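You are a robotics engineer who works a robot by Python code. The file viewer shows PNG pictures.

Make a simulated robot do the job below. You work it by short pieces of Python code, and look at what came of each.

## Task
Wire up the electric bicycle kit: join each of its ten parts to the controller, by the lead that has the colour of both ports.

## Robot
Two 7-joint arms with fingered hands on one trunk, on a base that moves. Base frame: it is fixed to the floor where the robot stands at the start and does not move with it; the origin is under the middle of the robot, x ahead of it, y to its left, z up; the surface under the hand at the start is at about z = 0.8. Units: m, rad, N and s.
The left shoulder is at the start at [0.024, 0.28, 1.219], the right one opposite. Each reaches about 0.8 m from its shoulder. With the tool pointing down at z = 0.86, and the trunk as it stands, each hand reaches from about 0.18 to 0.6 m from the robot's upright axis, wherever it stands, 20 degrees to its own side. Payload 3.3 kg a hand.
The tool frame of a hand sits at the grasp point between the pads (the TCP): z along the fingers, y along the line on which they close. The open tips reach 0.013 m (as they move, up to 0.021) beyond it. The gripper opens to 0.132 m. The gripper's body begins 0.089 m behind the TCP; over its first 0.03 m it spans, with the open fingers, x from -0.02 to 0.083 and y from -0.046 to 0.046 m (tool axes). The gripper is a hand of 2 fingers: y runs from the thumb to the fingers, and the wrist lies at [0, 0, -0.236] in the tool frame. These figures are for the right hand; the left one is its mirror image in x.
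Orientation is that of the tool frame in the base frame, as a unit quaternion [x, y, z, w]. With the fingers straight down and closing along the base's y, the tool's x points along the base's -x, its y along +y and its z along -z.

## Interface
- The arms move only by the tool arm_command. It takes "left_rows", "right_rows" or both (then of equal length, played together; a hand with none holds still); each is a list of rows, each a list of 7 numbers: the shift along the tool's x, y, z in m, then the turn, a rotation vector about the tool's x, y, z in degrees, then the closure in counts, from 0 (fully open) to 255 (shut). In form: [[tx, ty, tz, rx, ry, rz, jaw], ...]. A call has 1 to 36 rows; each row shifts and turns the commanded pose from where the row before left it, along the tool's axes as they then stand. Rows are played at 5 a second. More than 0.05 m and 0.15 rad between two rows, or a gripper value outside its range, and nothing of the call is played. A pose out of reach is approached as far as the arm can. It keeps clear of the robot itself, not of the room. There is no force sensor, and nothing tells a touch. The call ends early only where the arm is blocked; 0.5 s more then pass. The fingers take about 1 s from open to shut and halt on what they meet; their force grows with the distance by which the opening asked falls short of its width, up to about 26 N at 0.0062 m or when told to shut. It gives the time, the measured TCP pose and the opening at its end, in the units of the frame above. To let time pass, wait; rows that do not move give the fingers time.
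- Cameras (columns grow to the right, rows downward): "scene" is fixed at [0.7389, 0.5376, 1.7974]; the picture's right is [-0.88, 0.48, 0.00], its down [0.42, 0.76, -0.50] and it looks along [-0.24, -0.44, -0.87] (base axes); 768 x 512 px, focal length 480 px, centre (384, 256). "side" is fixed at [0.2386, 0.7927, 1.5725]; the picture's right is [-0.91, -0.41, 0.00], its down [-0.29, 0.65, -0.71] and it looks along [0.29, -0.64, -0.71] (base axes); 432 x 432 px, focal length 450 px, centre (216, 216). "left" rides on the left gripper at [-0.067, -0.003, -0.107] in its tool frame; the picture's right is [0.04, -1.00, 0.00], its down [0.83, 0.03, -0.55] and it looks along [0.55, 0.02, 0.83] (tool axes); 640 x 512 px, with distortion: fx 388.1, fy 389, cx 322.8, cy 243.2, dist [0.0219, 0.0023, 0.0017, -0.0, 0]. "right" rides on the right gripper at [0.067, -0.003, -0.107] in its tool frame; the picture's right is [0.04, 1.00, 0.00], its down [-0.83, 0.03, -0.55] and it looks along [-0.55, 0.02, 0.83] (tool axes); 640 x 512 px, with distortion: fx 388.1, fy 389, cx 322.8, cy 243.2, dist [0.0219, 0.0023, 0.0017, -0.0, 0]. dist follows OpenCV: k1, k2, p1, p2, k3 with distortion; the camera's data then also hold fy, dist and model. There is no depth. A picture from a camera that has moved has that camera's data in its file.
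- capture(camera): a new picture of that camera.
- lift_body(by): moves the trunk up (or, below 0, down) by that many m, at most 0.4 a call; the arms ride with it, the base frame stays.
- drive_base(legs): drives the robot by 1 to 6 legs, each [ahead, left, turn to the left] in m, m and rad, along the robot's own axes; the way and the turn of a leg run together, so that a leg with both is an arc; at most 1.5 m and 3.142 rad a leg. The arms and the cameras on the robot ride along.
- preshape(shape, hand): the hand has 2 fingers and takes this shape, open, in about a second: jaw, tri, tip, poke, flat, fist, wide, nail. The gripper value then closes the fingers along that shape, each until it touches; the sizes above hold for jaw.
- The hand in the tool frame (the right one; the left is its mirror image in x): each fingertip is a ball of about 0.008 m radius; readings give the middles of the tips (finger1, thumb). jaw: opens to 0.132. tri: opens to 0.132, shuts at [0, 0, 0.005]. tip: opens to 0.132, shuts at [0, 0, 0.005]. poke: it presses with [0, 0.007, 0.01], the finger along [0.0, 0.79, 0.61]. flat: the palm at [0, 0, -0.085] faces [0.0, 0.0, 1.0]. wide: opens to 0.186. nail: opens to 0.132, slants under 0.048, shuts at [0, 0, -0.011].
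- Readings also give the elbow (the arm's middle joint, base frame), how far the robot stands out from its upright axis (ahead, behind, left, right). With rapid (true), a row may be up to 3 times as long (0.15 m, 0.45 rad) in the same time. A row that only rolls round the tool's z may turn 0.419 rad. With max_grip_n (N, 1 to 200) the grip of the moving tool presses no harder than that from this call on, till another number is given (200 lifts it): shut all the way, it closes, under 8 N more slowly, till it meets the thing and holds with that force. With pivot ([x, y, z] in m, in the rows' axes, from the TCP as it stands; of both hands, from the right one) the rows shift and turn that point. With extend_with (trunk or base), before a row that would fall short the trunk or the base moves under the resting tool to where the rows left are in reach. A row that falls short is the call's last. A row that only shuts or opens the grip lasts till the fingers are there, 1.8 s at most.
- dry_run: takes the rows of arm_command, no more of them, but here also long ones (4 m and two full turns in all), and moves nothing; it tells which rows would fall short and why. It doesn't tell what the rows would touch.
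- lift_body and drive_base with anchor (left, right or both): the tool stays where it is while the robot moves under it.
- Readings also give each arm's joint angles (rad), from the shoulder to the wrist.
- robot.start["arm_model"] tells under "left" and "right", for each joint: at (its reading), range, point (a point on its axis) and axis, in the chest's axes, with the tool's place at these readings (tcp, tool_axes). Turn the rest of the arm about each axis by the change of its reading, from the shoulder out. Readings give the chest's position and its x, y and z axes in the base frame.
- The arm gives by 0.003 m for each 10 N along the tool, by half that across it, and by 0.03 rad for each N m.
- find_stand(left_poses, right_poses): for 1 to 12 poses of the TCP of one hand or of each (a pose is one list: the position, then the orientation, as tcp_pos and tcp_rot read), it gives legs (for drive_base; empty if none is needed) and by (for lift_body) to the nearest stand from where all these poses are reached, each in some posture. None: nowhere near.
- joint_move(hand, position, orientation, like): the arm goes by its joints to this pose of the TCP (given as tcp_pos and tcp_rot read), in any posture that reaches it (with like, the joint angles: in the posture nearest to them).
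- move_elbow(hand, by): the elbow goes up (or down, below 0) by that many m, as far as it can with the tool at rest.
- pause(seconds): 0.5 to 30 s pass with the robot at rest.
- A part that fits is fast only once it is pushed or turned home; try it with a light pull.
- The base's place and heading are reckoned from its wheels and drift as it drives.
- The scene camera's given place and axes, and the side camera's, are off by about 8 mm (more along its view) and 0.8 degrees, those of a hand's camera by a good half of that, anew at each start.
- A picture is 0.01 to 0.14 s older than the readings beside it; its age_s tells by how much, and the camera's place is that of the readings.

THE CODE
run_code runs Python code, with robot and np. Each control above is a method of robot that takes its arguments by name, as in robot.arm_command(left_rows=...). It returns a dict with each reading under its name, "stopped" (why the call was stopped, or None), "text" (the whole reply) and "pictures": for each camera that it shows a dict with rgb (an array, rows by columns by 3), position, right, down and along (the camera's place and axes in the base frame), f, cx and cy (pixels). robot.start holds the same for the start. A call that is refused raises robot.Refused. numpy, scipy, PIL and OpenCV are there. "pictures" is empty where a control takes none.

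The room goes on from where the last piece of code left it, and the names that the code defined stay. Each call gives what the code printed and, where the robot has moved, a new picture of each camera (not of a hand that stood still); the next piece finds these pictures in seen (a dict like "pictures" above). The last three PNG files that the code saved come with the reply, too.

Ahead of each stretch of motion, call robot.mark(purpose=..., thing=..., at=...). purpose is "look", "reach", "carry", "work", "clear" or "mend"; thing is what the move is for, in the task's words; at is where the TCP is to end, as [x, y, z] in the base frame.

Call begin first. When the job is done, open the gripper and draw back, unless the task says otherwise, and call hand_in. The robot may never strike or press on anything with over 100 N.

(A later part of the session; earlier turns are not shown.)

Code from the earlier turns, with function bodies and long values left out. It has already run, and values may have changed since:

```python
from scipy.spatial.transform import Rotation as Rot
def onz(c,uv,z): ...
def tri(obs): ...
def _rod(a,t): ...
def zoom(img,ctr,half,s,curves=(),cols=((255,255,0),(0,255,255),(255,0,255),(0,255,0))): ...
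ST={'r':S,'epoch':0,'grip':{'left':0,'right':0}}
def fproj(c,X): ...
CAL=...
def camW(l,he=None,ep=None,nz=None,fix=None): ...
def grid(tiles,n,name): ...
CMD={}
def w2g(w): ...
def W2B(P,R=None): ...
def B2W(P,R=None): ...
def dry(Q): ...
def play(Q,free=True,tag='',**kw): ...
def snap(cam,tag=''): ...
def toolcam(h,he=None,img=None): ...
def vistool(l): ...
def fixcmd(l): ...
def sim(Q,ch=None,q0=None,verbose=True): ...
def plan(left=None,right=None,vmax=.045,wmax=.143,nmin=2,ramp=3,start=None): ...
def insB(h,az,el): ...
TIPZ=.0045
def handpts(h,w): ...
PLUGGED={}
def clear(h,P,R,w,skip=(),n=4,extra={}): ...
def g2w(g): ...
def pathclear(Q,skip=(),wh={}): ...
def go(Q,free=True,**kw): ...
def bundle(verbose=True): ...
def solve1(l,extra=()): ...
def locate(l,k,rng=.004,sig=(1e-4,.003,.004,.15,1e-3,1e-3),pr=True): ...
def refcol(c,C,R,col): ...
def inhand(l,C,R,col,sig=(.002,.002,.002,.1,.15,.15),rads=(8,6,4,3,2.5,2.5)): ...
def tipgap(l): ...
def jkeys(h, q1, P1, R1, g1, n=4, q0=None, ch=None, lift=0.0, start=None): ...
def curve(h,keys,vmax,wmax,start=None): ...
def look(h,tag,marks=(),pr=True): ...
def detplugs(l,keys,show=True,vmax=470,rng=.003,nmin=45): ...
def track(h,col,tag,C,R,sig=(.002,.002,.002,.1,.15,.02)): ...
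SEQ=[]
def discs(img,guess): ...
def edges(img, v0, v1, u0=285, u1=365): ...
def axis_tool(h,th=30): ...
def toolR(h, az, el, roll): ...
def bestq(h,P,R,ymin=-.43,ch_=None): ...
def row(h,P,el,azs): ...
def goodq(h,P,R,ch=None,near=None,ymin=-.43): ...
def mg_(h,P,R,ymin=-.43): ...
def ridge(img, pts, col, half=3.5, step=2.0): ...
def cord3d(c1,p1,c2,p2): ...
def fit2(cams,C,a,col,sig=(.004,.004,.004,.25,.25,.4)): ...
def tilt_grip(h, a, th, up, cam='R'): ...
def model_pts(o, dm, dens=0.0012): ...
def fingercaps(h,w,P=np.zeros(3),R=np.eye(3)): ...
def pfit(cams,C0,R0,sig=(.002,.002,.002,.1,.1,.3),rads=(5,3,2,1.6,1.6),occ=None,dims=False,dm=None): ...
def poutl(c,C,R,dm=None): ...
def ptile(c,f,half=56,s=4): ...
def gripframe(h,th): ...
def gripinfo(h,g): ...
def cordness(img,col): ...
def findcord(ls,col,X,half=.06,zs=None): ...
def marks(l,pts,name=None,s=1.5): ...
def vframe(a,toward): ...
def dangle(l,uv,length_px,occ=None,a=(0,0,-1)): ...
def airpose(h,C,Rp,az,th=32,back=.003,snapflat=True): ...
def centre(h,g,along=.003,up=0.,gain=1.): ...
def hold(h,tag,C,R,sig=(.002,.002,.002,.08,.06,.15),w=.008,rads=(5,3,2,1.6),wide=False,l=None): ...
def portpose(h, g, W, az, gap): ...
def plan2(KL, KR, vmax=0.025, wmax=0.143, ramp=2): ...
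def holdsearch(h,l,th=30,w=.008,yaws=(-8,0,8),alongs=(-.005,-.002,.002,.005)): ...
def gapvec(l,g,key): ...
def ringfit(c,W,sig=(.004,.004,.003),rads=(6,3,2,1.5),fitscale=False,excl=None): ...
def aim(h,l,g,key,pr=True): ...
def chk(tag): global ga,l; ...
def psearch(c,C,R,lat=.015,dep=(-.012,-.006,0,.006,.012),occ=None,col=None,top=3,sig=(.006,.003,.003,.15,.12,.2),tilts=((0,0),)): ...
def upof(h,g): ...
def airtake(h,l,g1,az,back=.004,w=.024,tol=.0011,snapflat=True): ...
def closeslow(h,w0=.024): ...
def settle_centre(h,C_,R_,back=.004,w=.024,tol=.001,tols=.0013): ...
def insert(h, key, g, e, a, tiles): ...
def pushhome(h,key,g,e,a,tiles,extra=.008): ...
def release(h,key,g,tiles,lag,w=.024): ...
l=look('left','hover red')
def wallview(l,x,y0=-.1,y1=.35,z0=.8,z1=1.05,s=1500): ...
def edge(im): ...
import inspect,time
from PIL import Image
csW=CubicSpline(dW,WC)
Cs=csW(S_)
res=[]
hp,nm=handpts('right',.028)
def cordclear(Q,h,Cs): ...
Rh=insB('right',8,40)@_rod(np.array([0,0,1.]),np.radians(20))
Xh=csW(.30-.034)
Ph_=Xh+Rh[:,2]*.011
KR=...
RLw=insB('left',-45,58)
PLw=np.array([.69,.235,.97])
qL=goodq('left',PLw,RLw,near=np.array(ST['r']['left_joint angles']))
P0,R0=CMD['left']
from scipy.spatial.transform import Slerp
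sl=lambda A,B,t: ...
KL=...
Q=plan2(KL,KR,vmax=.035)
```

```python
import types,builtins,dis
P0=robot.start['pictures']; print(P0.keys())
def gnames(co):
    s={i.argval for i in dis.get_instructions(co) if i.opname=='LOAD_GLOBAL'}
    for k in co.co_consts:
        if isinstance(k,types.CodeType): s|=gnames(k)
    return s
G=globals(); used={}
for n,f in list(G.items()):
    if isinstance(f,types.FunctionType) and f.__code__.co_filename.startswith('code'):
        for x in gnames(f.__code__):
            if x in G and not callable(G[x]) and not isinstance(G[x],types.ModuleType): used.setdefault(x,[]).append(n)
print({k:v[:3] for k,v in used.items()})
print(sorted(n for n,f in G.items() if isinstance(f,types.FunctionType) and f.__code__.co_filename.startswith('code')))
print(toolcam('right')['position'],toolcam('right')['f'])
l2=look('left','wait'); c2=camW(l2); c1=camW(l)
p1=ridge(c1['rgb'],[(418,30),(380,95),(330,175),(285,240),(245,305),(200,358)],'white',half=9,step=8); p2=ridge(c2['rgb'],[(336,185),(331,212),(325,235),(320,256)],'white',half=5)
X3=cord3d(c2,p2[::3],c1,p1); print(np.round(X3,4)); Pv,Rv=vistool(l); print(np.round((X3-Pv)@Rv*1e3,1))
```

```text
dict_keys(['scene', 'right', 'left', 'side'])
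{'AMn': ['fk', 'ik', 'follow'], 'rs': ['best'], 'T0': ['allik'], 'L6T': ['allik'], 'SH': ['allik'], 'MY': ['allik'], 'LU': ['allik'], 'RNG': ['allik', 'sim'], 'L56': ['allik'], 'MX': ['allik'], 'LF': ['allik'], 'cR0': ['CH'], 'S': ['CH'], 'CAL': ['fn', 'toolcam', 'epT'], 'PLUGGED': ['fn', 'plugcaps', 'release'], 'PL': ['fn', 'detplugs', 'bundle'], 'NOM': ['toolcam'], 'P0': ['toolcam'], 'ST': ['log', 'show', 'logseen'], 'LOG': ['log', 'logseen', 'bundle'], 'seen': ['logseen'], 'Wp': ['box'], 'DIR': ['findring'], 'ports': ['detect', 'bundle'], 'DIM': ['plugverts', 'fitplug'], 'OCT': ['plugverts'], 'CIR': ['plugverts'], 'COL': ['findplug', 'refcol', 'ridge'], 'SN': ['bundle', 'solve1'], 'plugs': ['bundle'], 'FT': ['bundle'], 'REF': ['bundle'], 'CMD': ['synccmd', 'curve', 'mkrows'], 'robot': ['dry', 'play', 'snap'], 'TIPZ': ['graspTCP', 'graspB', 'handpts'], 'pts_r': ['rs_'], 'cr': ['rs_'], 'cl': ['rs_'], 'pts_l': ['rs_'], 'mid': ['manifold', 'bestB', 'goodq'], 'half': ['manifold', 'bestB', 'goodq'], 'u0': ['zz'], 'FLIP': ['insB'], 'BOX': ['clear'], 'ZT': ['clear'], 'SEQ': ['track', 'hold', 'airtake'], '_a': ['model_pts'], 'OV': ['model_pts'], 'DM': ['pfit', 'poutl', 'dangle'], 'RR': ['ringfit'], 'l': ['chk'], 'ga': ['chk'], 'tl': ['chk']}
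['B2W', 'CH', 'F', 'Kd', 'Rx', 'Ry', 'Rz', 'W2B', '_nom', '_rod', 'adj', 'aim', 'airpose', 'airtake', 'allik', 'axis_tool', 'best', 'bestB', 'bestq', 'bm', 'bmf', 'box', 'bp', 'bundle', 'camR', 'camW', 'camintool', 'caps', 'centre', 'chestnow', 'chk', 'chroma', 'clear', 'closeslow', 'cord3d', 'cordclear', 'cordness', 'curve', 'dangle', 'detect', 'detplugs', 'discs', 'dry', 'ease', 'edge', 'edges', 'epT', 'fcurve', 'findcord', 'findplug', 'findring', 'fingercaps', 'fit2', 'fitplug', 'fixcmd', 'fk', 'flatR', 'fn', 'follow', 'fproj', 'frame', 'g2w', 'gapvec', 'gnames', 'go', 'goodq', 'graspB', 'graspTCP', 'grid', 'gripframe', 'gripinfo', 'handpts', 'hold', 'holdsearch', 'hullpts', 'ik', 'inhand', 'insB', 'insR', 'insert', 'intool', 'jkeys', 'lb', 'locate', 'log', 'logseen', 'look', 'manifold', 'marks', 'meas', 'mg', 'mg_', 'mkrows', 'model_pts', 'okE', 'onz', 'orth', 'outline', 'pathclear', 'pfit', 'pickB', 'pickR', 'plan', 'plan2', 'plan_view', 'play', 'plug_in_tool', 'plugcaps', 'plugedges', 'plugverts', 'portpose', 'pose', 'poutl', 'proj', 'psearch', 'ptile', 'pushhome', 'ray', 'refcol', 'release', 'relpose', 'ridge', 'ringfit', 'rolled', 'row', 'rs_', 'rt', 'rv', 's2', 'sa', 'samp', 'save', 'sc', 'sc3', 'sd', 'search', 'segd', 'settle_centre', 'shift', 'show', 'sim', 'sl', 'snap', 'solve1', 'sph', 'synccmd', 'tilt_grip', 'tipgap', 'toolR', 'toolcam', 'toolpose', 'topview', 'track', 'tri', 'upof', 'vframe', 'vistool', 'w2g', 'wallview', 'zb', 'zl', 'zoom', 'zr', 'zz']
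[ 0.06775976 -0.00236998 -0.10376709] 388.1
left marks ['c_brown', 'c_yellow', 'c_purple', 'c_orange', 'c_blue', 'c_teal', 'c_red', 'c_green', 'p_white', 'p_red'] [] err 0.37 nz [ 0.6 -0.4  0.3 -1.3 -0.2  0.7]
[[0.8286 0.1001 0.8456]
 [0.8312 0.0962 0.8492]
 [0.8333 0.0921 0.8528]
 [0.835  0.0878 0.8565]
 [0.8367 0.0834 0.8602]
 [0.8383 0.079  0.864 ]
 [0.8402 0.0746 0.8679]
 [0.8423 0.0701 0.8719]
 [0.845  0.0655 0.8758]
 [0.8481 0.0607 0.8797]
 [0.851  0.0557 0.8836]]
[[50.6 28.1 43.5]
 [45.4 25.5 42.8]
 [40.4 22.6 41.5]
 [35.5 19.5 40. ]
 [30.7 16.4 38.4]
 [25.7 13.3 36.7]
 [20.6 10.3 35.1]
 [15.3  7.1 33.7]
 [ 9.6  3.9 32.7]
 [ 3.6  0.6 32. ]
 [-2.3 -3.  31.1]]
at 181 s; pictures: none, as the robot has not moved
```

```python
KEEP={k:G[k] for k in 'AMn T0 L6T SH MY LU RNG L56 MX LF cR0 S CAL PLUGGED PL NOM P0 ST LOG Wp DIR ports DIM OCT CIR COL SN plugs FT REF CMD TIPZ mid half FLIP BOX ZT SEQ _a OV DM RR'.split()}
KEEP.update({n:G[n] for n in 'frame row box edge edges shift caps ray tri onz rv fk ik follow curve meas log clear centre hold look snap aim insert release play plan sim go dry zoom grid marks proj samp chroma'.split()})
def guard():
    for k,v in KEEP.items():
        if globals()[k] is not v: print('restored',k); globals()[k]=v
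def toward(h,P,R=None,g=None): return (np.array(P,float),CMD[h][1] if R is None else R,ST['grip'][h] if g is None else g)
P,R=CMD['right']; Pin=P+R@[0,-.0015,.0435]; print(clear('right',*B2W(Pin,R),.028))
Q=plan(right=[(Pin,R,ST['grip']['right'])],vmax=.018,ramp=1); Q['right']+= [(Pin,R,255.)]
sim(Q); r=play(Q,free=False)
l=snap('right','hooked'); Image.fromarray(l['c']['rgb']).save('/tmp/a.png')
Rl=insB('right',55,38); Pl=np.array([.745,.085,1.04]); print(np.round(goodq('right',Pl,Rl,near=np.array(ST['r']['right_joint angles'])),2))
KR=[(np.array([.838,.078,.915]),sl(R,Rl,.15),255.),(np.array([.805,.10,.975]),sl(R,Rl,.5),255.),(Pl,Rl,255.)]
Q=plan(right=KR,vmax=.025,wmax=.1); sim(Q); pathclear(Q)
```

```text
[(12.4, 'wall', 'fnail'), (21.0, 'disp', 'tball'), (21.8, 'ctrl', 'cam'), (45.6, 'c_white.cord', 'palm')]
right rows 5 err 0.0000 margin 0.14 (row 3 q2) end [1.3, -0.25, -1.73, 0.51, -0.55, -0.61, 0.86] elbow y -0.16..-0.14 zmin 1.14
arm gap min 0.128 at row 2, end 0.128
right meas-cmd mm [-2.   2.  -0.1] mrad [-1.2  1.4  2.2] w 0.0 q [1.38, -0.27, -1.95, 0.56, -0.64, -0.52, 1.13]
[ 1.63  0.36 -1.58  1.61 -0.72 -0.31  0.3 ]
right rows 14 err 0.0000 margin 0.15 (row 0 q2) end [1.66, 0.35, -1.63, 1.61, -0.69, -0.29, 0.33] elbow y -0.31..-0.14 zmin 1.15
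arm gap min 0.102 at row 6, end 0.132
right least clearance ((16.9, 'wall', 'fnail'), 0) end (117.9, 'wall', 'tmid')
at 185 s; pictures: scene, right, side, a.png
```

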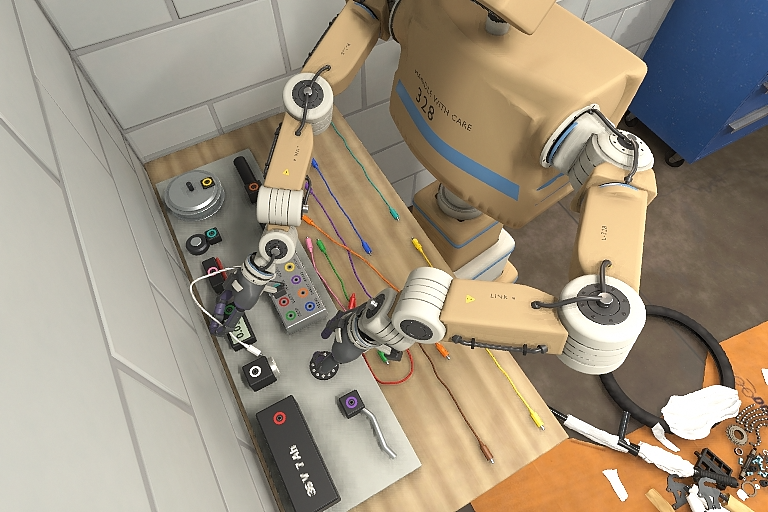

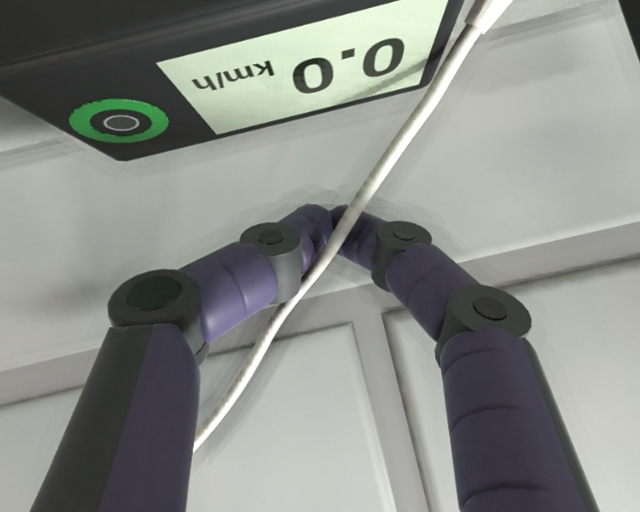

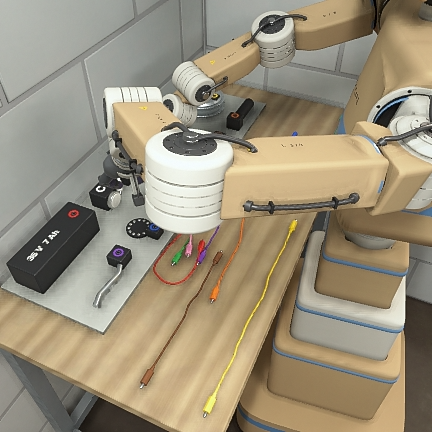

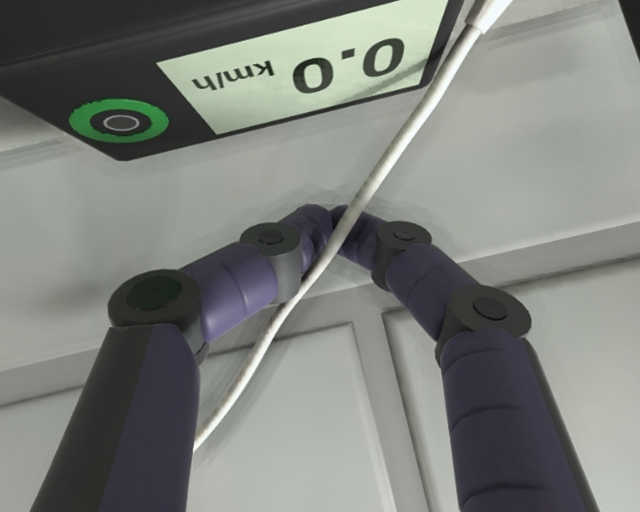

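```python
robot.mark(purpose='mend',thing='white lead',at=[round(float(x),3) for x in Pl])
r=play(Q)
l=look('left','dangle')
```

```text
right meas-cmd mm [-1.6  0.1 -0.6] mrad [ 3.2 -1.9  3.4] w 0.0 q [1.95, 0.27, -2.09, 1.66, -0.36, -0.21, 0.59]
left marks ['c_brown', 'c_yellow', 'c_purple', 'c_orange', 'c_blue', 'c_pink', 'c_white', 'c_teal', 'c_red', 'c_green', 'p_white', 'p_red'] [] err 0.38 nz [-0.9 -0.1  1.6  0.1  1.6 -0.6]
at 189 s; pictures: scene, right, side
```

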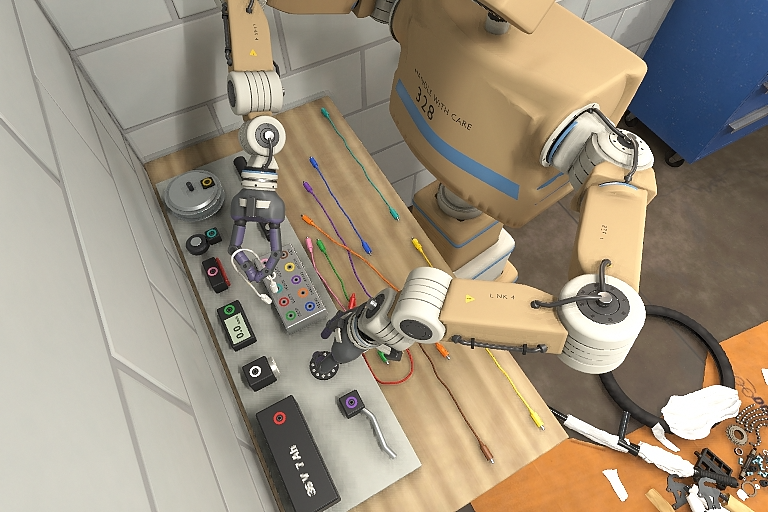

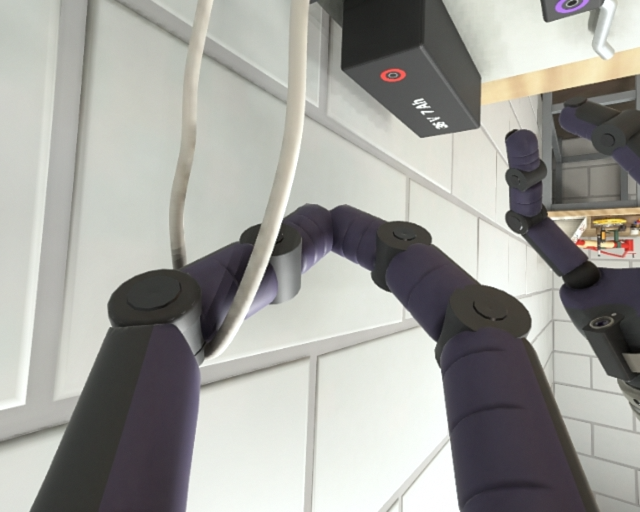

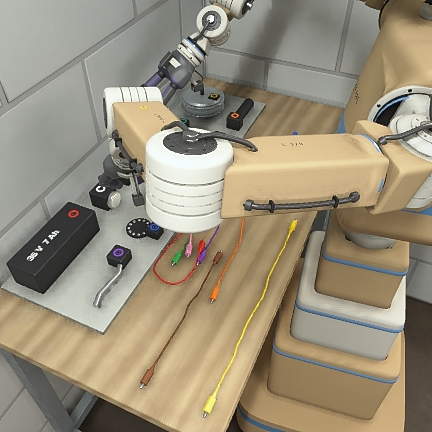

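```python
ls=snap('scene'); l=look('left','dangle',pr=False)
Image.fromarray(np.hstack([zoom(l['c']['rgb'],(200,300),(160,200),2.5),zoom(ls['c']['rgb'],(260,270),(50,62.5),8)])).save('/tmp/a.png')
```

```text
at 191 s; pictures: a.png
```

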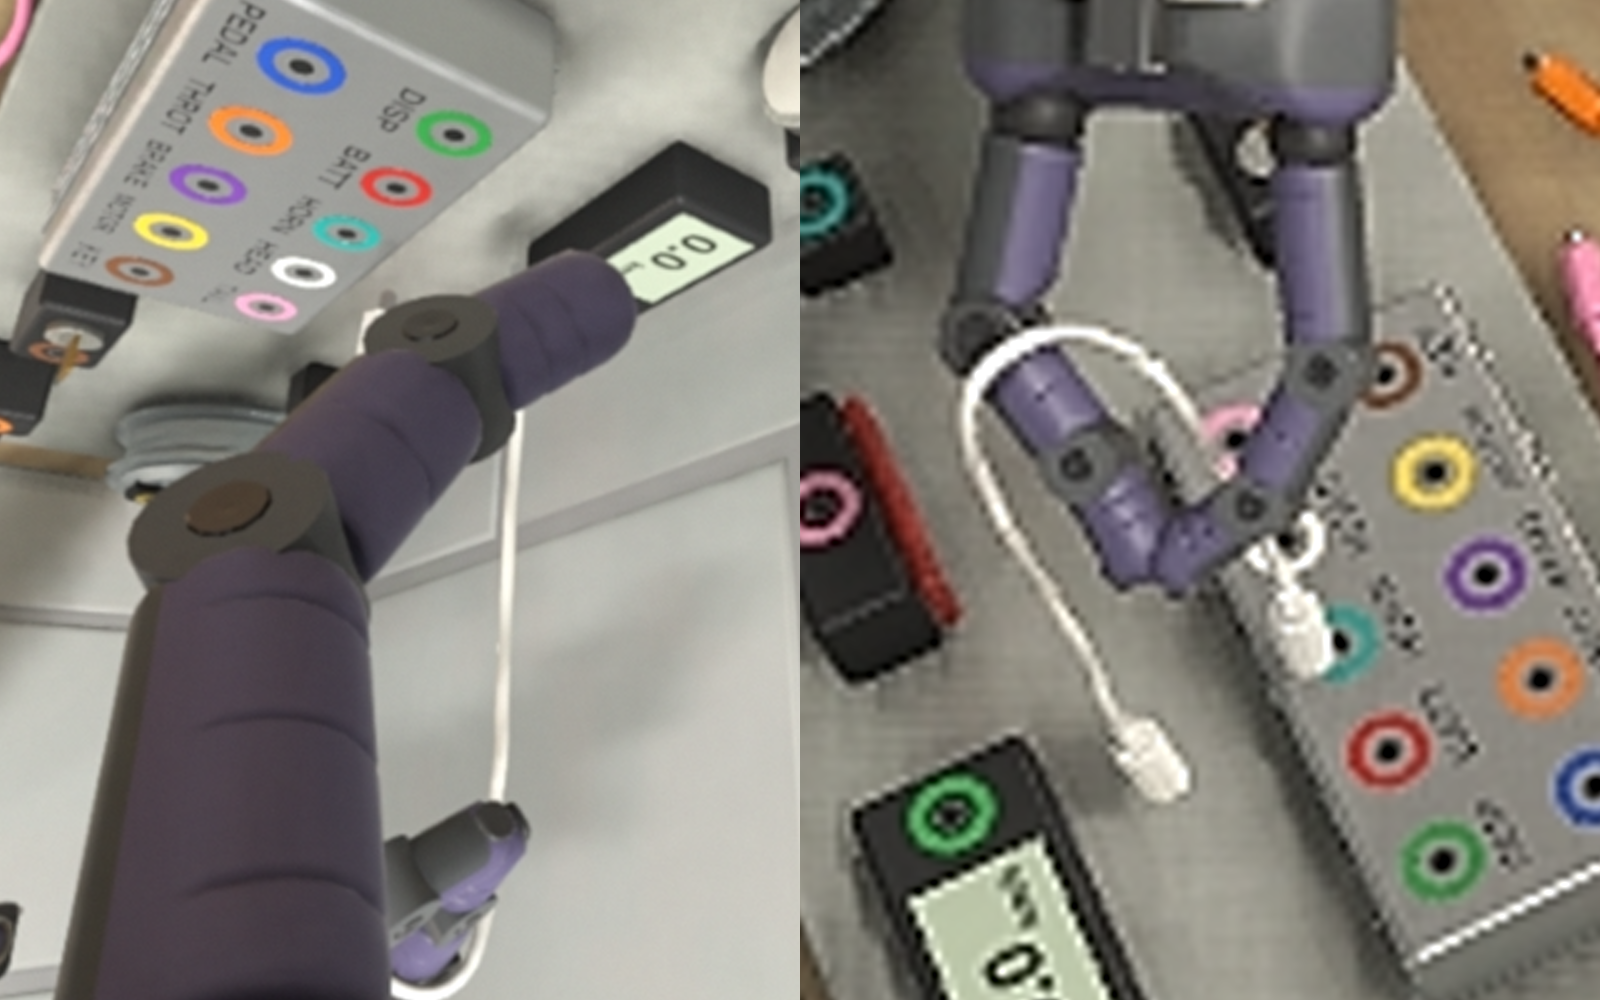

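```python
PLUGGED.clear()
cs_=camW(ls); cl_=camW(l); lr=look('right','hang',pr=False); cr_=camW(lr)
u2s=lambda x,y:(210+(x-800)/8,207.5+y/8); u2l=lambda x,y:(40+x/2.5,100+y/2.5)
print('outer cord/relief',tri([(cs_,u2s(1120,728)),(cl_,u2l(517,415))]))
for z in (.86,.88,.90): print(z,np.round(onz(cs_,u2s(1152,762),z),4),np.round(onz(cs_,u2s(1303,640),z),4),np.round(fproj(cl_,onz(cs_,u2s(1152,762),z)),0),np.round(fproj(cl_,onz(cs_,u2s(1303,640),z)+[0,0,-.02]),0))
print('pin seen at',u2l(388,298))
print(tri([(cs_,u2s(1303,640)),(cl_,u2l(378,335))]))
P,R=B2W(*CMD['right']); print(np.round(P+R@[0,-.04,-.04],3),np.round(P+R@[0,.04,-.04],3))
```

```text
outer cord/relief (array([0.77089421, 0.05409725, 0.91163617]), [array([ 0.4, -0.9]), array([ 2.4, -0.7])])
0.86 [0.7707 0.0405 0.86  ] [0.7222 0.0265 0.86  ] [244. 216.] [188. 185.]
0.88 [0.77   0.0512 0.88  ] [0.7225 0.0375 0.88  ] [248. 232.] [192. 200.]
0.9 [0.7692 0.062  0.9   ] [0.7228 0.0485 0.9   ] [253. 249.] [196. 217.]
pin seen at (195.2, 219.2)
(array([0.72258082, 0.04504743, 0.89390292]), [array([ 0. , -0.1]), array([ 0.2, -0. ])])
[0.759 0.036 1.064] [0.694 0.082 1.064]
at 191 s; pictures: none, as the robot has not moved
```

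```python
def hgap(L_,R_):
    o=[]
    for h,(P,R,w) in(('left',L_),('right',R_)):
        hp,nm=handpts(h,w); o.append((P+hp[:,:3]@R.T,hp[:,3],nm))
    D=np.linalg.norm(o[0][0][:,None]-o[1][0][None],axis=2)-o[0][1][:,None]-o[1][1][None]; i,j=np.unravel_index(D.argmin(),D.shape); return round(float(D[i,j])*1e3,1),o[0][2][i],o[1][2][j]
def pathgap(Q):
    n=len(next(iter(Q.values()))); f=lambda h,i:(Q[h][i][0],Q[h][i][1],g2w(Q[h][i][2])) if h in Q else (*CMD[h],g2w(ST['grip'][h]))
    o=[(hgap(f('left',i),f('right',i)),i) for i in range(n)]; print('hand gap',min(o),'end',o[-1][0])
def takeB(h,C,az,th=32,back=.004): R=insB(h,az,90-th); return np.array(C)+[0,0,back]-R[:,2]*TIPZ,R
Pr,Rr=B2W(*CMD['right']); Co=np.array([.770,.054,.886]); Ci=np.array([.7226,.045,.894])
for az in(-45,-60,-75,-90):
    for th in(32,42):
        P,R=takeB('left',Co,az,th); q=goodq('left',P,R); print(az,th,hgap((P,R,.024),(Pr,Rr,0)),clear('left',P,R,.024,n=1,extra={'in':(Ci,Ci+[0,0,.15],.004)}),None if q is None else np.round(q,1))
Xo=Rr.T@(np.array([.772,.05,1.06])-Pr); Xi=Rr.T@(np.array([.735,.045,1.055])-Pr); print(Xo,Xi)
W=CAL['W']['p_white']
for azL in(-30,-45):
  for th in (32,42):
    PLh,RLh=takeB('left',W+[0,0,.013],azL,th); print('L',azL,th,np.round(goodq('left',PLh,RLh),1),clear('left',PLh,RLh,.024,n=1))
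    for azR in(40,55,70):
        for off in((0,-.04),(-.01,-.06)):
            R=insB('right',azR,38); hz=np.sqrt(.135**2-np.hypot(*off)**2); X=W+[*off,.035+hz]; P=X-R@Xo; q=goodq('right',P,R); print('  ',azR,off,hgap((PLh,RLh,.024),(P,R,0)),None if q is None else np.round(q,1),np.round(P+R@Xi+[-.012,0,-.161],3))
```

```text
-45 32 (-12.7, 'wrist', 'fknuck') [(-10.9, 'in', 'fprox')] [ 1.5 -0.  -1.6  0.8 -0.9  0.  -0.1]
-45 42 (14.1, 'wrist', 'fknuck') [(-10.9, 'in', 'flink')] [ 1.3  0.1 -1.4  1.1 -0.8 -0.2 -0.2]
-60 32 (-5.8, 'wrist', 'fnail') [(-7.0, 'in', 'fmid')] [ 1.6 -0.1 -2.2  0.7 -0.5  0.5  0.1]
-60 42 (20.9, 'wrist', 'fnail') [(-4.0, 'in', 'flink')] [ 1.5  0.1 -1.8  0.9 -0.6  0.3 -0.2]
-75 32 (-0.1, 'wrist', 'fnail') [(2.2, 'in', 'fknuck')] None
-75 42 (25.6, 'wrist', 'fnail') [(2.7, 'in', 'fknuck')] [ 1.5 -0.1 -2.3  0.4 -0.2  0.9 -0.1]
-90 32 (10.0, 'wrist', 'fnail') [(7.6, 'in', 'fknuck')] None
-90 42 (33.6, 'wrist', 'fnail') [(9.5, 'in', 'fknuck')] None
[-0.00789192 -0.0425219  -0.02265256] [ 0.01160718 -0.01506028 -0.03952397]
L -30 32 [ 1.1 -0.1 -0.2  0.6 -0.7 -1.  -1.3] [(6.0, 'head', 'fnail')]
   40 (0, -0.04) (-6.9, 'wrist', 'flink') [ 1.4 -0.1 -1.2  0.9 -0.7 -0.6 -0.1] [0.774 0.142 0.856]
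   40 (-0.01, -0.06) (1.3, 'palm', 'flink') [ 1.2 -0.1 -1.   1.1 -0.7 -0.8 -0.3] [0.764 0.122 0.847]
   55 (0, -0.04) (-0.1, 'palm', 'fknuck') [ 1.4 -0.  -1.3  0.9 -0.7 -0.3 -0.2] [0.774 0.132 0.856]
   55 (-0.01, -0.06) (5.4, 'palm', 'fknuck') [ 1.4  0.1 -1.3  1.1 -0.7 -0.3 -0.1] [0.764 0.112 0.847]
   70 (0, -0.04) (5.3, 'palm', 'fknuck') [ 1.6 -0.  -1.6  0.8 -0.6  0.2 -0.1] [0.777 0.123 0.856]
   70 (-0.01, -0.06) (11.8, 'palm', 'fnail') [ 1.5  0.1 -1.5  1.  -0.6  0.1 -0.2] [0.767 0.103 0.847]
L -30 42 [ 1.2  0.3 -1.3  0.9 -0.7 -0.2 -0.3] [(6.5, 'head', 'fnail')]
   40 (0, -0.04) (15.9, 'wrist', 'fmid') [ 1.4 -0.1 -1.2  0.9 -0.7 -0.6 -0.1] [0.774 0.142 0.856]
   40 (-0.01, -0.06) (22.2, 'palm', 'fknuck') [ 1.2 -0.1 -1.   1.1 -0.7 -0.8 -0.3] [0.764 0.122 0.847]
   55 (0, -0.04) (23.1, 'wrist', 'fknuck') [ 1.4 -0.  -1.3  0.9 -0.7 -0.3 -0.2] [0.774 0.132 0.856]
   55 (-0.01, -0.06) (24.3, 'palm', 'fknuck') [ 1.4  0.1 -1.3  1.1 -0.7 -0.3 -0.1] [0.764 0.112 0.847]
   70 (0, -0.04) (26.6, 'palm', 'fknuck') [ 1.6 -0.  -1.6  0.8 -0.6  0.2 -0.1] [0.777 0.123 0.856]
   70 (-0.01, -0.06) (28.8, 'palm', 'fnail') [ 1.5  0.1 -1.5  1.  -0.6  0.1 -0.2] [0.767 0.103 0.847]
L -45 32 [ 1.2 -0.1  0.2  0.3 -0.5 -1.1 -2. ] [(6.0, 'head', 'fnail')]
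   40 (0, -0.04) (4.9, 'wrist', 'flink') [ 1.4 -0.1 -1.2  0.9 -0.7 -0.6 -0.1] [0.774 0.142 0.856]
   40 (-0.01, -0.06) (12.3, 'palm', 'fknuck') [ 1.2 -0.1 -1.   1.1 -0.7 -0.8 -0.3] [0.764 0.122 0.847]
   55 (0, -0.04) (9.2, 'palm', 'fknuck') [ 1.4 -0.  -1.3  0.9 -0.7 -0.3 -0.2] [0.774 0.132 0.856]
   55 (-0.01, -0.06) (19.1, 'palm', 'fnail') [ 1.4  0.1 -1.3  1.1 -0.7 -0.3 -0.1] [0.764 0.112 0.847]
   70 (0, -0.04) (15.4, 'palm', 'fnail') [ 1.6 -0.  -1.6  0.8 -0.6  0.2 -0.1] [0.777 0.123 0.856]
   70 (-0.01, -0.06) (24.2, 'palm', 'fnail') [ 1.5  0.1 -1.5  1.  -0.6  0.1 -0.2] [0.767 0.103 0.847]
L -45 42 [ 1.4  0.2 -1.9  0.7 -0.5  0.4 -0.1] [(6.5, 'head', 'fnail')]
   40 (0, -0.04) (27.7, 'wrist', 'flink') [ 1.4 -0.1 -1.2  0.9 -0.7 -0.6 -0.1] [0.774 0.142 0.856]
   40 (-0.01, -0.06) (30.9, 'palm', 'fknuck') [ 1.2 -0.1 -1.   1.1 -0.7 -0.8 -0.3] [0.764 0.122 0.847]
   55 (0, -0.04) (31.4, 'palm', 'fknuck') [ 1.4 -0.  -1.3  0.9 -0.7 -0.3 -0.2] [0.774 0.132 0.856]
   55 (-0.01, -0.06) (37.7, 'palm', 'fnail') [ 1.4  0.1 -1.3  1.1 -0.7 -0.3 -0.1] [0.764 0.112 0.847]
   70 (0, -0.04) (34.8, 'palm', 'fnail') [ 1.6 -0.  -1.6  0.8 -0.6  0.2 -0.1] [0.777 0.123 0.856]
   70 (-0.01, -0.06) (41.9, 'palm', 'fnail') [ 1.5  0.1 -1.5  1.  -0.6  0.1 -0.2] [0.767 0.103 0.847]
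at 191 s; pictures: none, as the robot has not moved
```

```python
Rr2=insB('right',73,38); X=np.array([.803,.130,1.083]); Pr2=X-Rr2@Xo; Cexp=Pr2+Rr2@(Rr.T@(Co-Pr)); Cin=Pr2+Rr2@(Rr.T@(Ci-Pr)); print(np.round([Pr2,Cexp,Cin],3))
Pa,Ra=takeB('left',Cexp,-45,42); d=np.array([.707,-.707,0]); Ph2=Pa-d*.04+[0,0,.006]
Q=plan(left=[(Ph2,Ra,w2g(.024))],right=[(Pr2,Rr2,255.)],vmax=.016,wmax=.06); sim(Q); pathclear(Q); pathgap(Q); print(hgap((Pa,Ra,.024),(Pr2,Rr2,0)),clear('left',Pa,Ra,.024,extra={'in':(Cin,Cin+[0,0,.15],.004)}))
robot.mark(purpose='mend',thing='white lead',at=[round(float(x),3) for x in Pa])
r=go(Q)
```

```text
[[0.766 0.155 1.063]
 [0.8   0.133 0.909]
 [0.758 0.11  0.917]]
left rows 10 err 0.0000 margin 0.63 (row 0 q5) end [1.51, 0.42, -1.73, 1.26, -0.63, 0.05, -0.07] elbow y 0.41..0.47 zmin 1.19
right rows 10 err 0.0000 margin 0.47 (row 9 q2) end [1.79, 0.07, -1.89, 1.06, -0.44, 0.31, 0.17] elbow y -0.29..-0.23 zmin 1.27
arm gap min 0.032 at row 9, end 0.032
left least clearance ((50.7, 'head', 'tnail'), 9) end (50.7, 'head', 'tnail')
right least clearance ((82.2, 'wall', 'tmid'), 9) end (82.2, 'wall', 'tmid')
hand gap ((55.1, 'wrist', 'fknuck'), 9) end (55.1, 'wrist', 'fknuck')
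(21.6, 'wrist', 'fnail') [(-2.5, 'in', 'flink'), (45.4, 'head', 'tnail'), (65.4, 'wall', 'tnail'), (66.1, 'disp', 'fnail')]
left meas-cmd mm [0.4 0.8 0.5] mrad [ 6.8 -0.2  0.9] w 0.0236 q [1.56, 0.42, -1.83, 1.31, -0.57, 0.04, 0.0]
right meas-cmd mm [-2.3  0.3  0.2] mrad [-3.8  0.8  1.6] w 0.0 q [1.88, 0.06, -2.07, 1.12, -0.28, 0.33, 0.33]
at 193 s; pictures: scene, right, left, side
```

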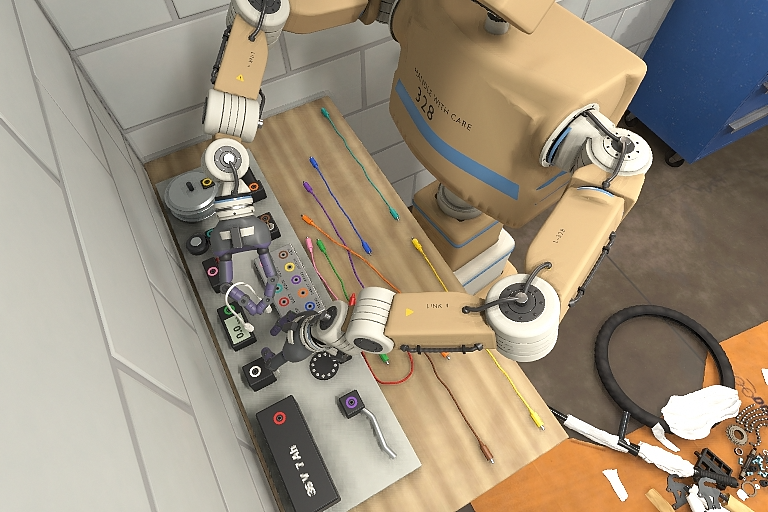

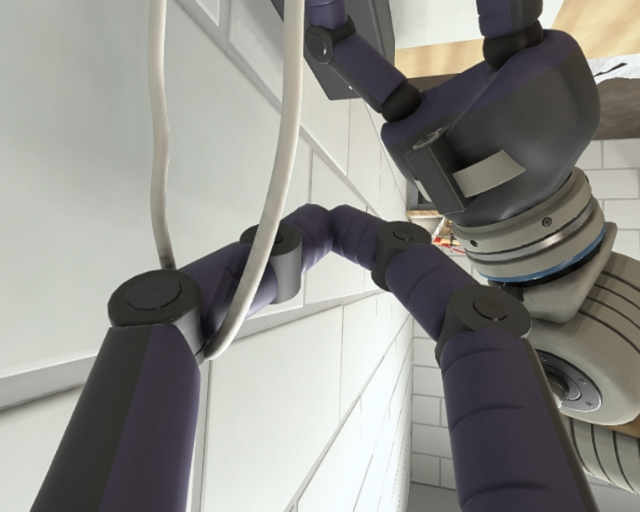

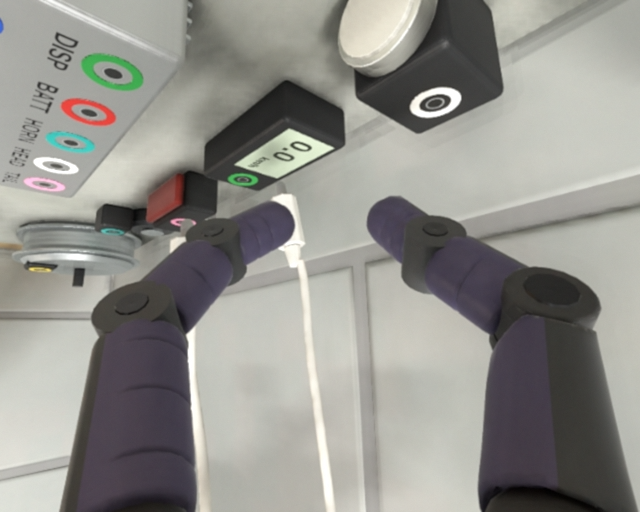

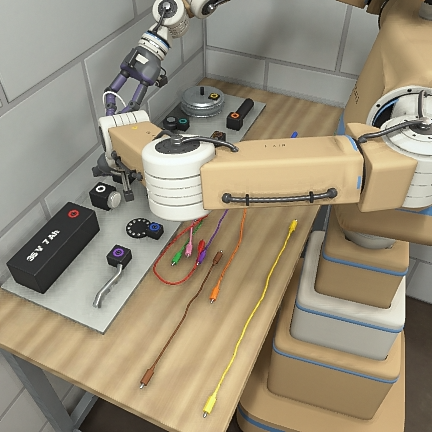

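```python
time.sleep(.6); l=look('left','dangle'); ls=snap('scene'); c=camW(l); cs_=camW(ls)
def occW(h,l,w):
    o=fingercaps(h,w).copy(); P,R=vistool(l); o[:,:3]=P+o[:,:3]@R.T; return o
g1=psearch(c,Cexp,vframe([0,0,-1.],[1,0,0]),lat=.022,occ=occW('left',l,.024)); print(np.round(g1['C'],4),np.round(g1['R'][:,2],2),g1['good'],g1['n'])
g2=pfit([c,cs_],g1['C'],g1['R'],(.006,.006,.004,.15,.15,.2),rads=(3,2,1.6),occ=None); print(np.round(g2['C'],4),np.round(g2['R'][:,2],2),g2['good'],g2['n'])
grid([ptile(c,g1,50,5),ptile(cs_,g1,25,10),ptile(cs_,g2,25,10)],3,'/tmp/a.png')
```

```text
left marks ['c_pink', 'c_white', 'c_teal', 'c_red', 'c_green', 'p_pink', 'p_green', 'p_white'] [] err 0.24 nz [ 0.8 -1.   1.4  0.1 -1.5 -0.6]
[0.8062 0.1237 0.8979] [-0.07 -0.01 -1.  ] 129 149
[0.8054 0.1246 0.8983] [-0.06 -0.02 -1.  ] 227 282
at 195 s; pictures: a.png
```

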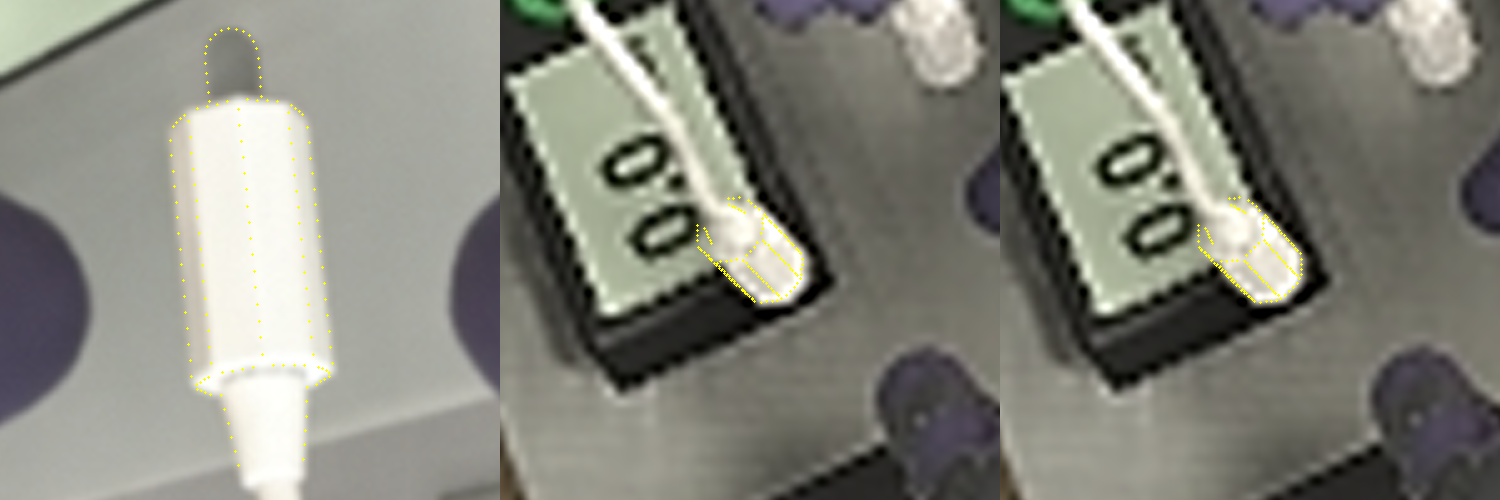

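```python
def takepose(h,g1,az,th=42,lim=15,back=.004):
    a=g1['R'][:,2]; _,_,d1=airpose(h,g1['C'],g1['R'],az,th,back,True); daz=(np.degrees(np.arctan2(d1[1],d1[0]))-az+180)%360-180
    P,R,d=airpose(h,g1['C'],g1['R'],az+np.clip(daz,-lim,lim),th,back,False); return *W2B(P,R),d,daz
def take(h,l,g1,az,th=42,lim=15,back=.004,w=.024):
    fixcmd(l); Pa,Ra,d,daz=takepose(h,g1,az,th,lim,back); P,R=CMD[h]; gc=w2g(w); keys=[(Pa,Ra,gc)]
    if (Pa-P)@d>.022: keys=[(Pa-d*.018+[0,0,np.clip((P[2]-Pa[2])*.2,-.003,.003)],Ra,gc)]+keys
    play(plan(**{h:keys},vmax=.014,ramp=1),free=False); SEQ.clear(); C,Rp=W2B(g1['C'],g1['R'])
    return settle_centre(h,Ra.T@(C-Pa),Ra.T@Rp,back,w)
Pa,Ra,d,daz=takepose('left',g1,-45); print(daz,hgap((Pa,Ra,.024),(*CMD['right'],0)),np.round(goodq('left',Pa,Ra),1))
if hgap((Pa,Ra,.024),(*CMD['right'],0))[0]>10:
    g,ok=take('left',l,g1,-45); print(ok); grid(SEQ,4,'/tmp/a.png')
```

```text
21.577934597396222 (7.6, 'wrist', 'fknuck') [ 1.3  0.2 -1.3  0.9 -0.9 -0.3 -0.1]
at 195 s; pictures: none, as the robot has not moved
```

```python
Pa,Ra,d,daz=takepose('left',g1,-48,th=44,lim=0); print(daz,hgap((Pa,Ra,.024),(*CMD['right'],0)),np.round(goodq('left',Pa,Ra),1))
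g,ok=take('left',l,g1,-48,th=44,lim=0); print(ok); grid(SEQ,4,'/tmp/a.png')
```

```text
-20.391261649768126 (18.8, 'wrist', 'fnail') [ 1.5  0.1 -1.8  0.8 -0.6  0.3 -0.1]
left vis-cmd mm [-0.6 -0.4  0. ] mrad [ 5.7 -2.8  0.5]
left meas-cmd mm [ 2.2 -1.  -1. ] mrad [-2.2  5.6 -1.1] w 0.0236 q [1.51, 0.15, -1.86, 0.82, -0.56, 0.34, -0.08]
around     up 4.8 side -2.5 along 4.2 theta 42.1 yaw -1.0 roll -10.5 (92/132) w 0.0236
left meas-cmd mm [ 0.4  0.3 -0.5] mrad [-1.9  3.4  1.6] w 0.0236 q [1.51, 0.18, -1.86, 0.85, -0.56, 0.33, -0.08]
around     up 0.5 side -0.6 along 4.3 theta 45.2 yaw -1.1 roll -11.6 (91/136) w 0.0236
left meas-cmd mm [ 0.4  0.2 -0.5] mrad [-3.   3.8 -0.8] w 0.0122 q [1.51, 0.18, -1.86, 0.85, -0.56, 0.33, -0.08]
shut       up 1.8 side -0.8 along 3.6 theta 45.3 yaw -0.6 roll -17.3 (92/126) w 0.0122
True
at 200 s; pictures: scene, left, side, a.png
```

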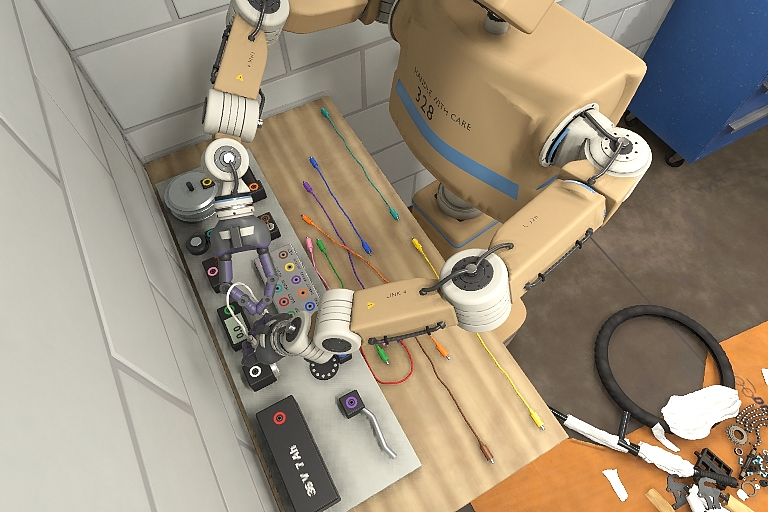

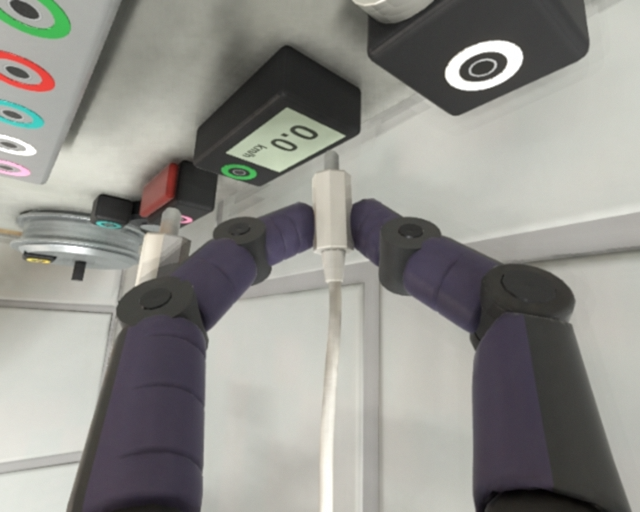

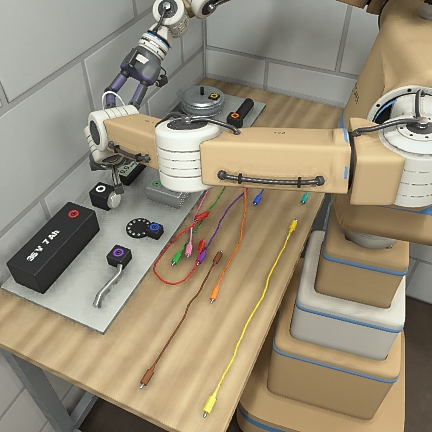

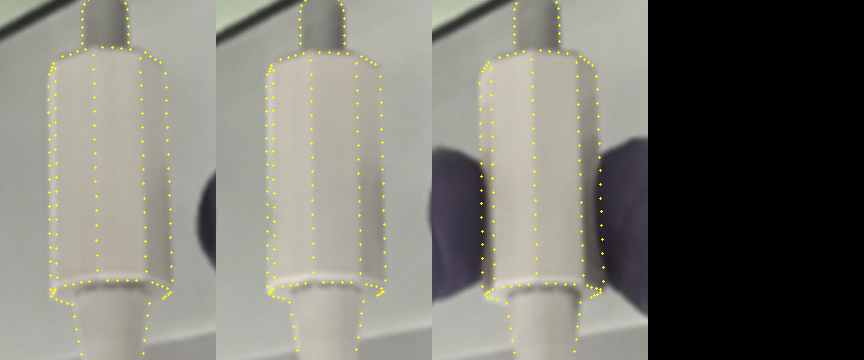

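```python
Pp,Rp=W2B(*portpose('left',g,CAL['W']['p_white'],-40,.005)); Pr,Rr=CMD['right']; Pr3=Pr+[.012,.008,-.042]
Q=plan(left=[(Pp,Rp,255.)],right=[(Pr3,Rr,255.)],vmax=.012,wmax=.06,ramp=2); sim(Q); pathclear(Q,wh={'left':.012}); pathgap(Q)
robot.mark(purpose='mend',thing='white lead',at=[round(float(x),3) for x in Pp-[0,0,.0145]])
r=go(Q,free=False); SEQ.clear()
l=look('left','over'); g=hold('left','over',g['C'],g['R'],l=l); e,a=aim('left',l,g,'p_white'); grid([g['tile']],1,'/tmp/a.png')
```

```text
left rows 6 err 0.0000 margin 0.58 (row 0 q2) end [1.43, 0.28, -1.79, 0.89, -0.48, 0.18, -0.11] elbow y 0.34..0.37 zmin 1.17
right rows 6 err 0.0000 margin 0.39 (row 5 q2) end [1.72, -0.01, -2.01, 0.93, -0.32, 0.36, 0.19] elbow y -0.22..-0.21 zmin 1.25
arm gap min 0.012 at row 0, end 0.020
left least clearance ((20.9, 'head', 'tnail'), 5) end (20.9, 'head', 'tnail')
right least clearance ((70.7, 'wall', 'tmid'), 5) end (70.7, 'wall', 'tmid')
hand gap ((24.8, 'wrist', 'fnail'), 0) end (36.2, 'palm', 'fnail')
left meas-cmd mm [-1.5  0.7 -0.4] mrad [-9.4  1.7  2.3] w 0.0121 q [1.44, 0.3, -1.81, 0.94, -0.46, 0.17, -0.08]
right meas-cmd mm [-1.3  1.9 -0.7] mrad [-3.8  0.1 -0.8] w 0.0 q [1.76, -0.0, -2.09, 0.98, -0.24, 0.35, 0.28]
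left marks ['p_green', 'p_white'] [] err 0.08 nz [ 0.1 -0.8  0.6  0.3 -0.3 -0.2]
over       up 3.1 side -0.8 along 3.2 theta 44.5 yaw -0.6 roll -17.4 (80/121) w 0.0121
tip-port mm [-0.7  1.1  4.9] tilt deg [ 0.4 -1. ] ring 94 [-0.6  0.5  0.3]
at 202 s; pictures: scene, right, left, side, a.png
```

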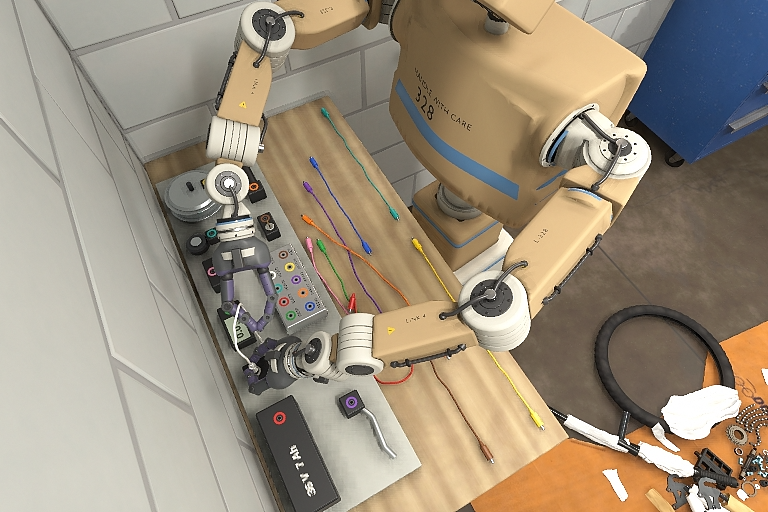

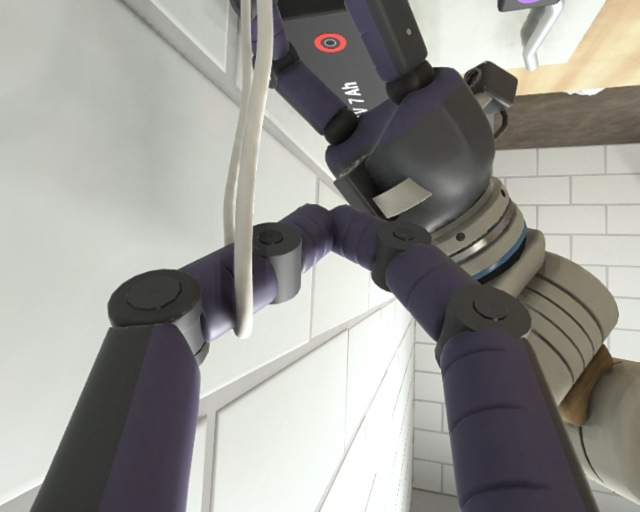

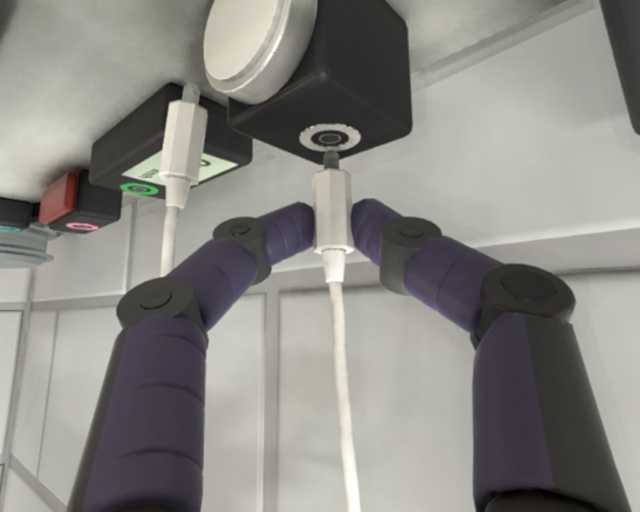

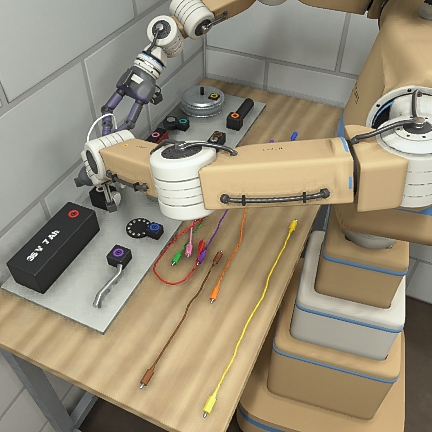

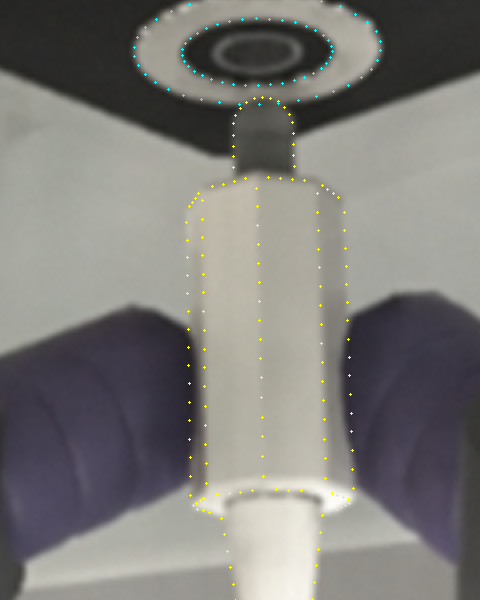

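```python
u_=np.cross([0,1.,0],g['R'][:,2])*-1; Rv=vistool(l)[1]; print(np.round(Rv@u_,2))
e2=e-Rv@u_*.0006; tiles=[]
robot.mark(purpose='mend',thing='white lead',at=[round(float(x),3) for x in CMD['left'][0]-[0,0,.0145]])
g,e,a,l=insert('left','p_white',g,e2,a,tiles)
if e[2]<-.0015 and np.hypot(*e[:2])<.002:
    g,e,a,l=pushhome('left','p_white',g,e,a,tiles)
grid(tiles,3,'/tmp/a.png')
```

```text
[-0.77  0.64 -0.02]
left meas-cmd mm [0.3 0.5 1. ] mrad [-9.3  2.8 -2.8] w 0.0121 q [1.43, 0.29, -1.81, 0.92, -0.45, 0.18, -0.08]
entering   up 4.0 side -0.8 along 2.9 theta 44.2 yaw -0.6 roll -17.6 (80/123) w 0.0121
tip-port mm [-0.4  0.3 -1.6] tilt deg [ 0.8 -1.2] ring 83 [-0.5  0.4  0.2]
left meas-cmd mm [ 0.6 -0.6  6. ] mrad [-11.   -7.2  -1.3] w 0.0133 q [1.4, 0.26, -1.82, 0.86, -0.42, 0.19, -0.1]
home       up 7.1 side -0.5 along 1.9 theta 48.3 yaw -0.8 roll -18.6 (75/106) w 0.0133
tip-port mm [ -2.8   2.2 -10.5] tilt deg [-1.6  1.5] ring 23 [-1.6  1.2  0.5]
at 204 s; pictures: scene, left, side, a.png
```

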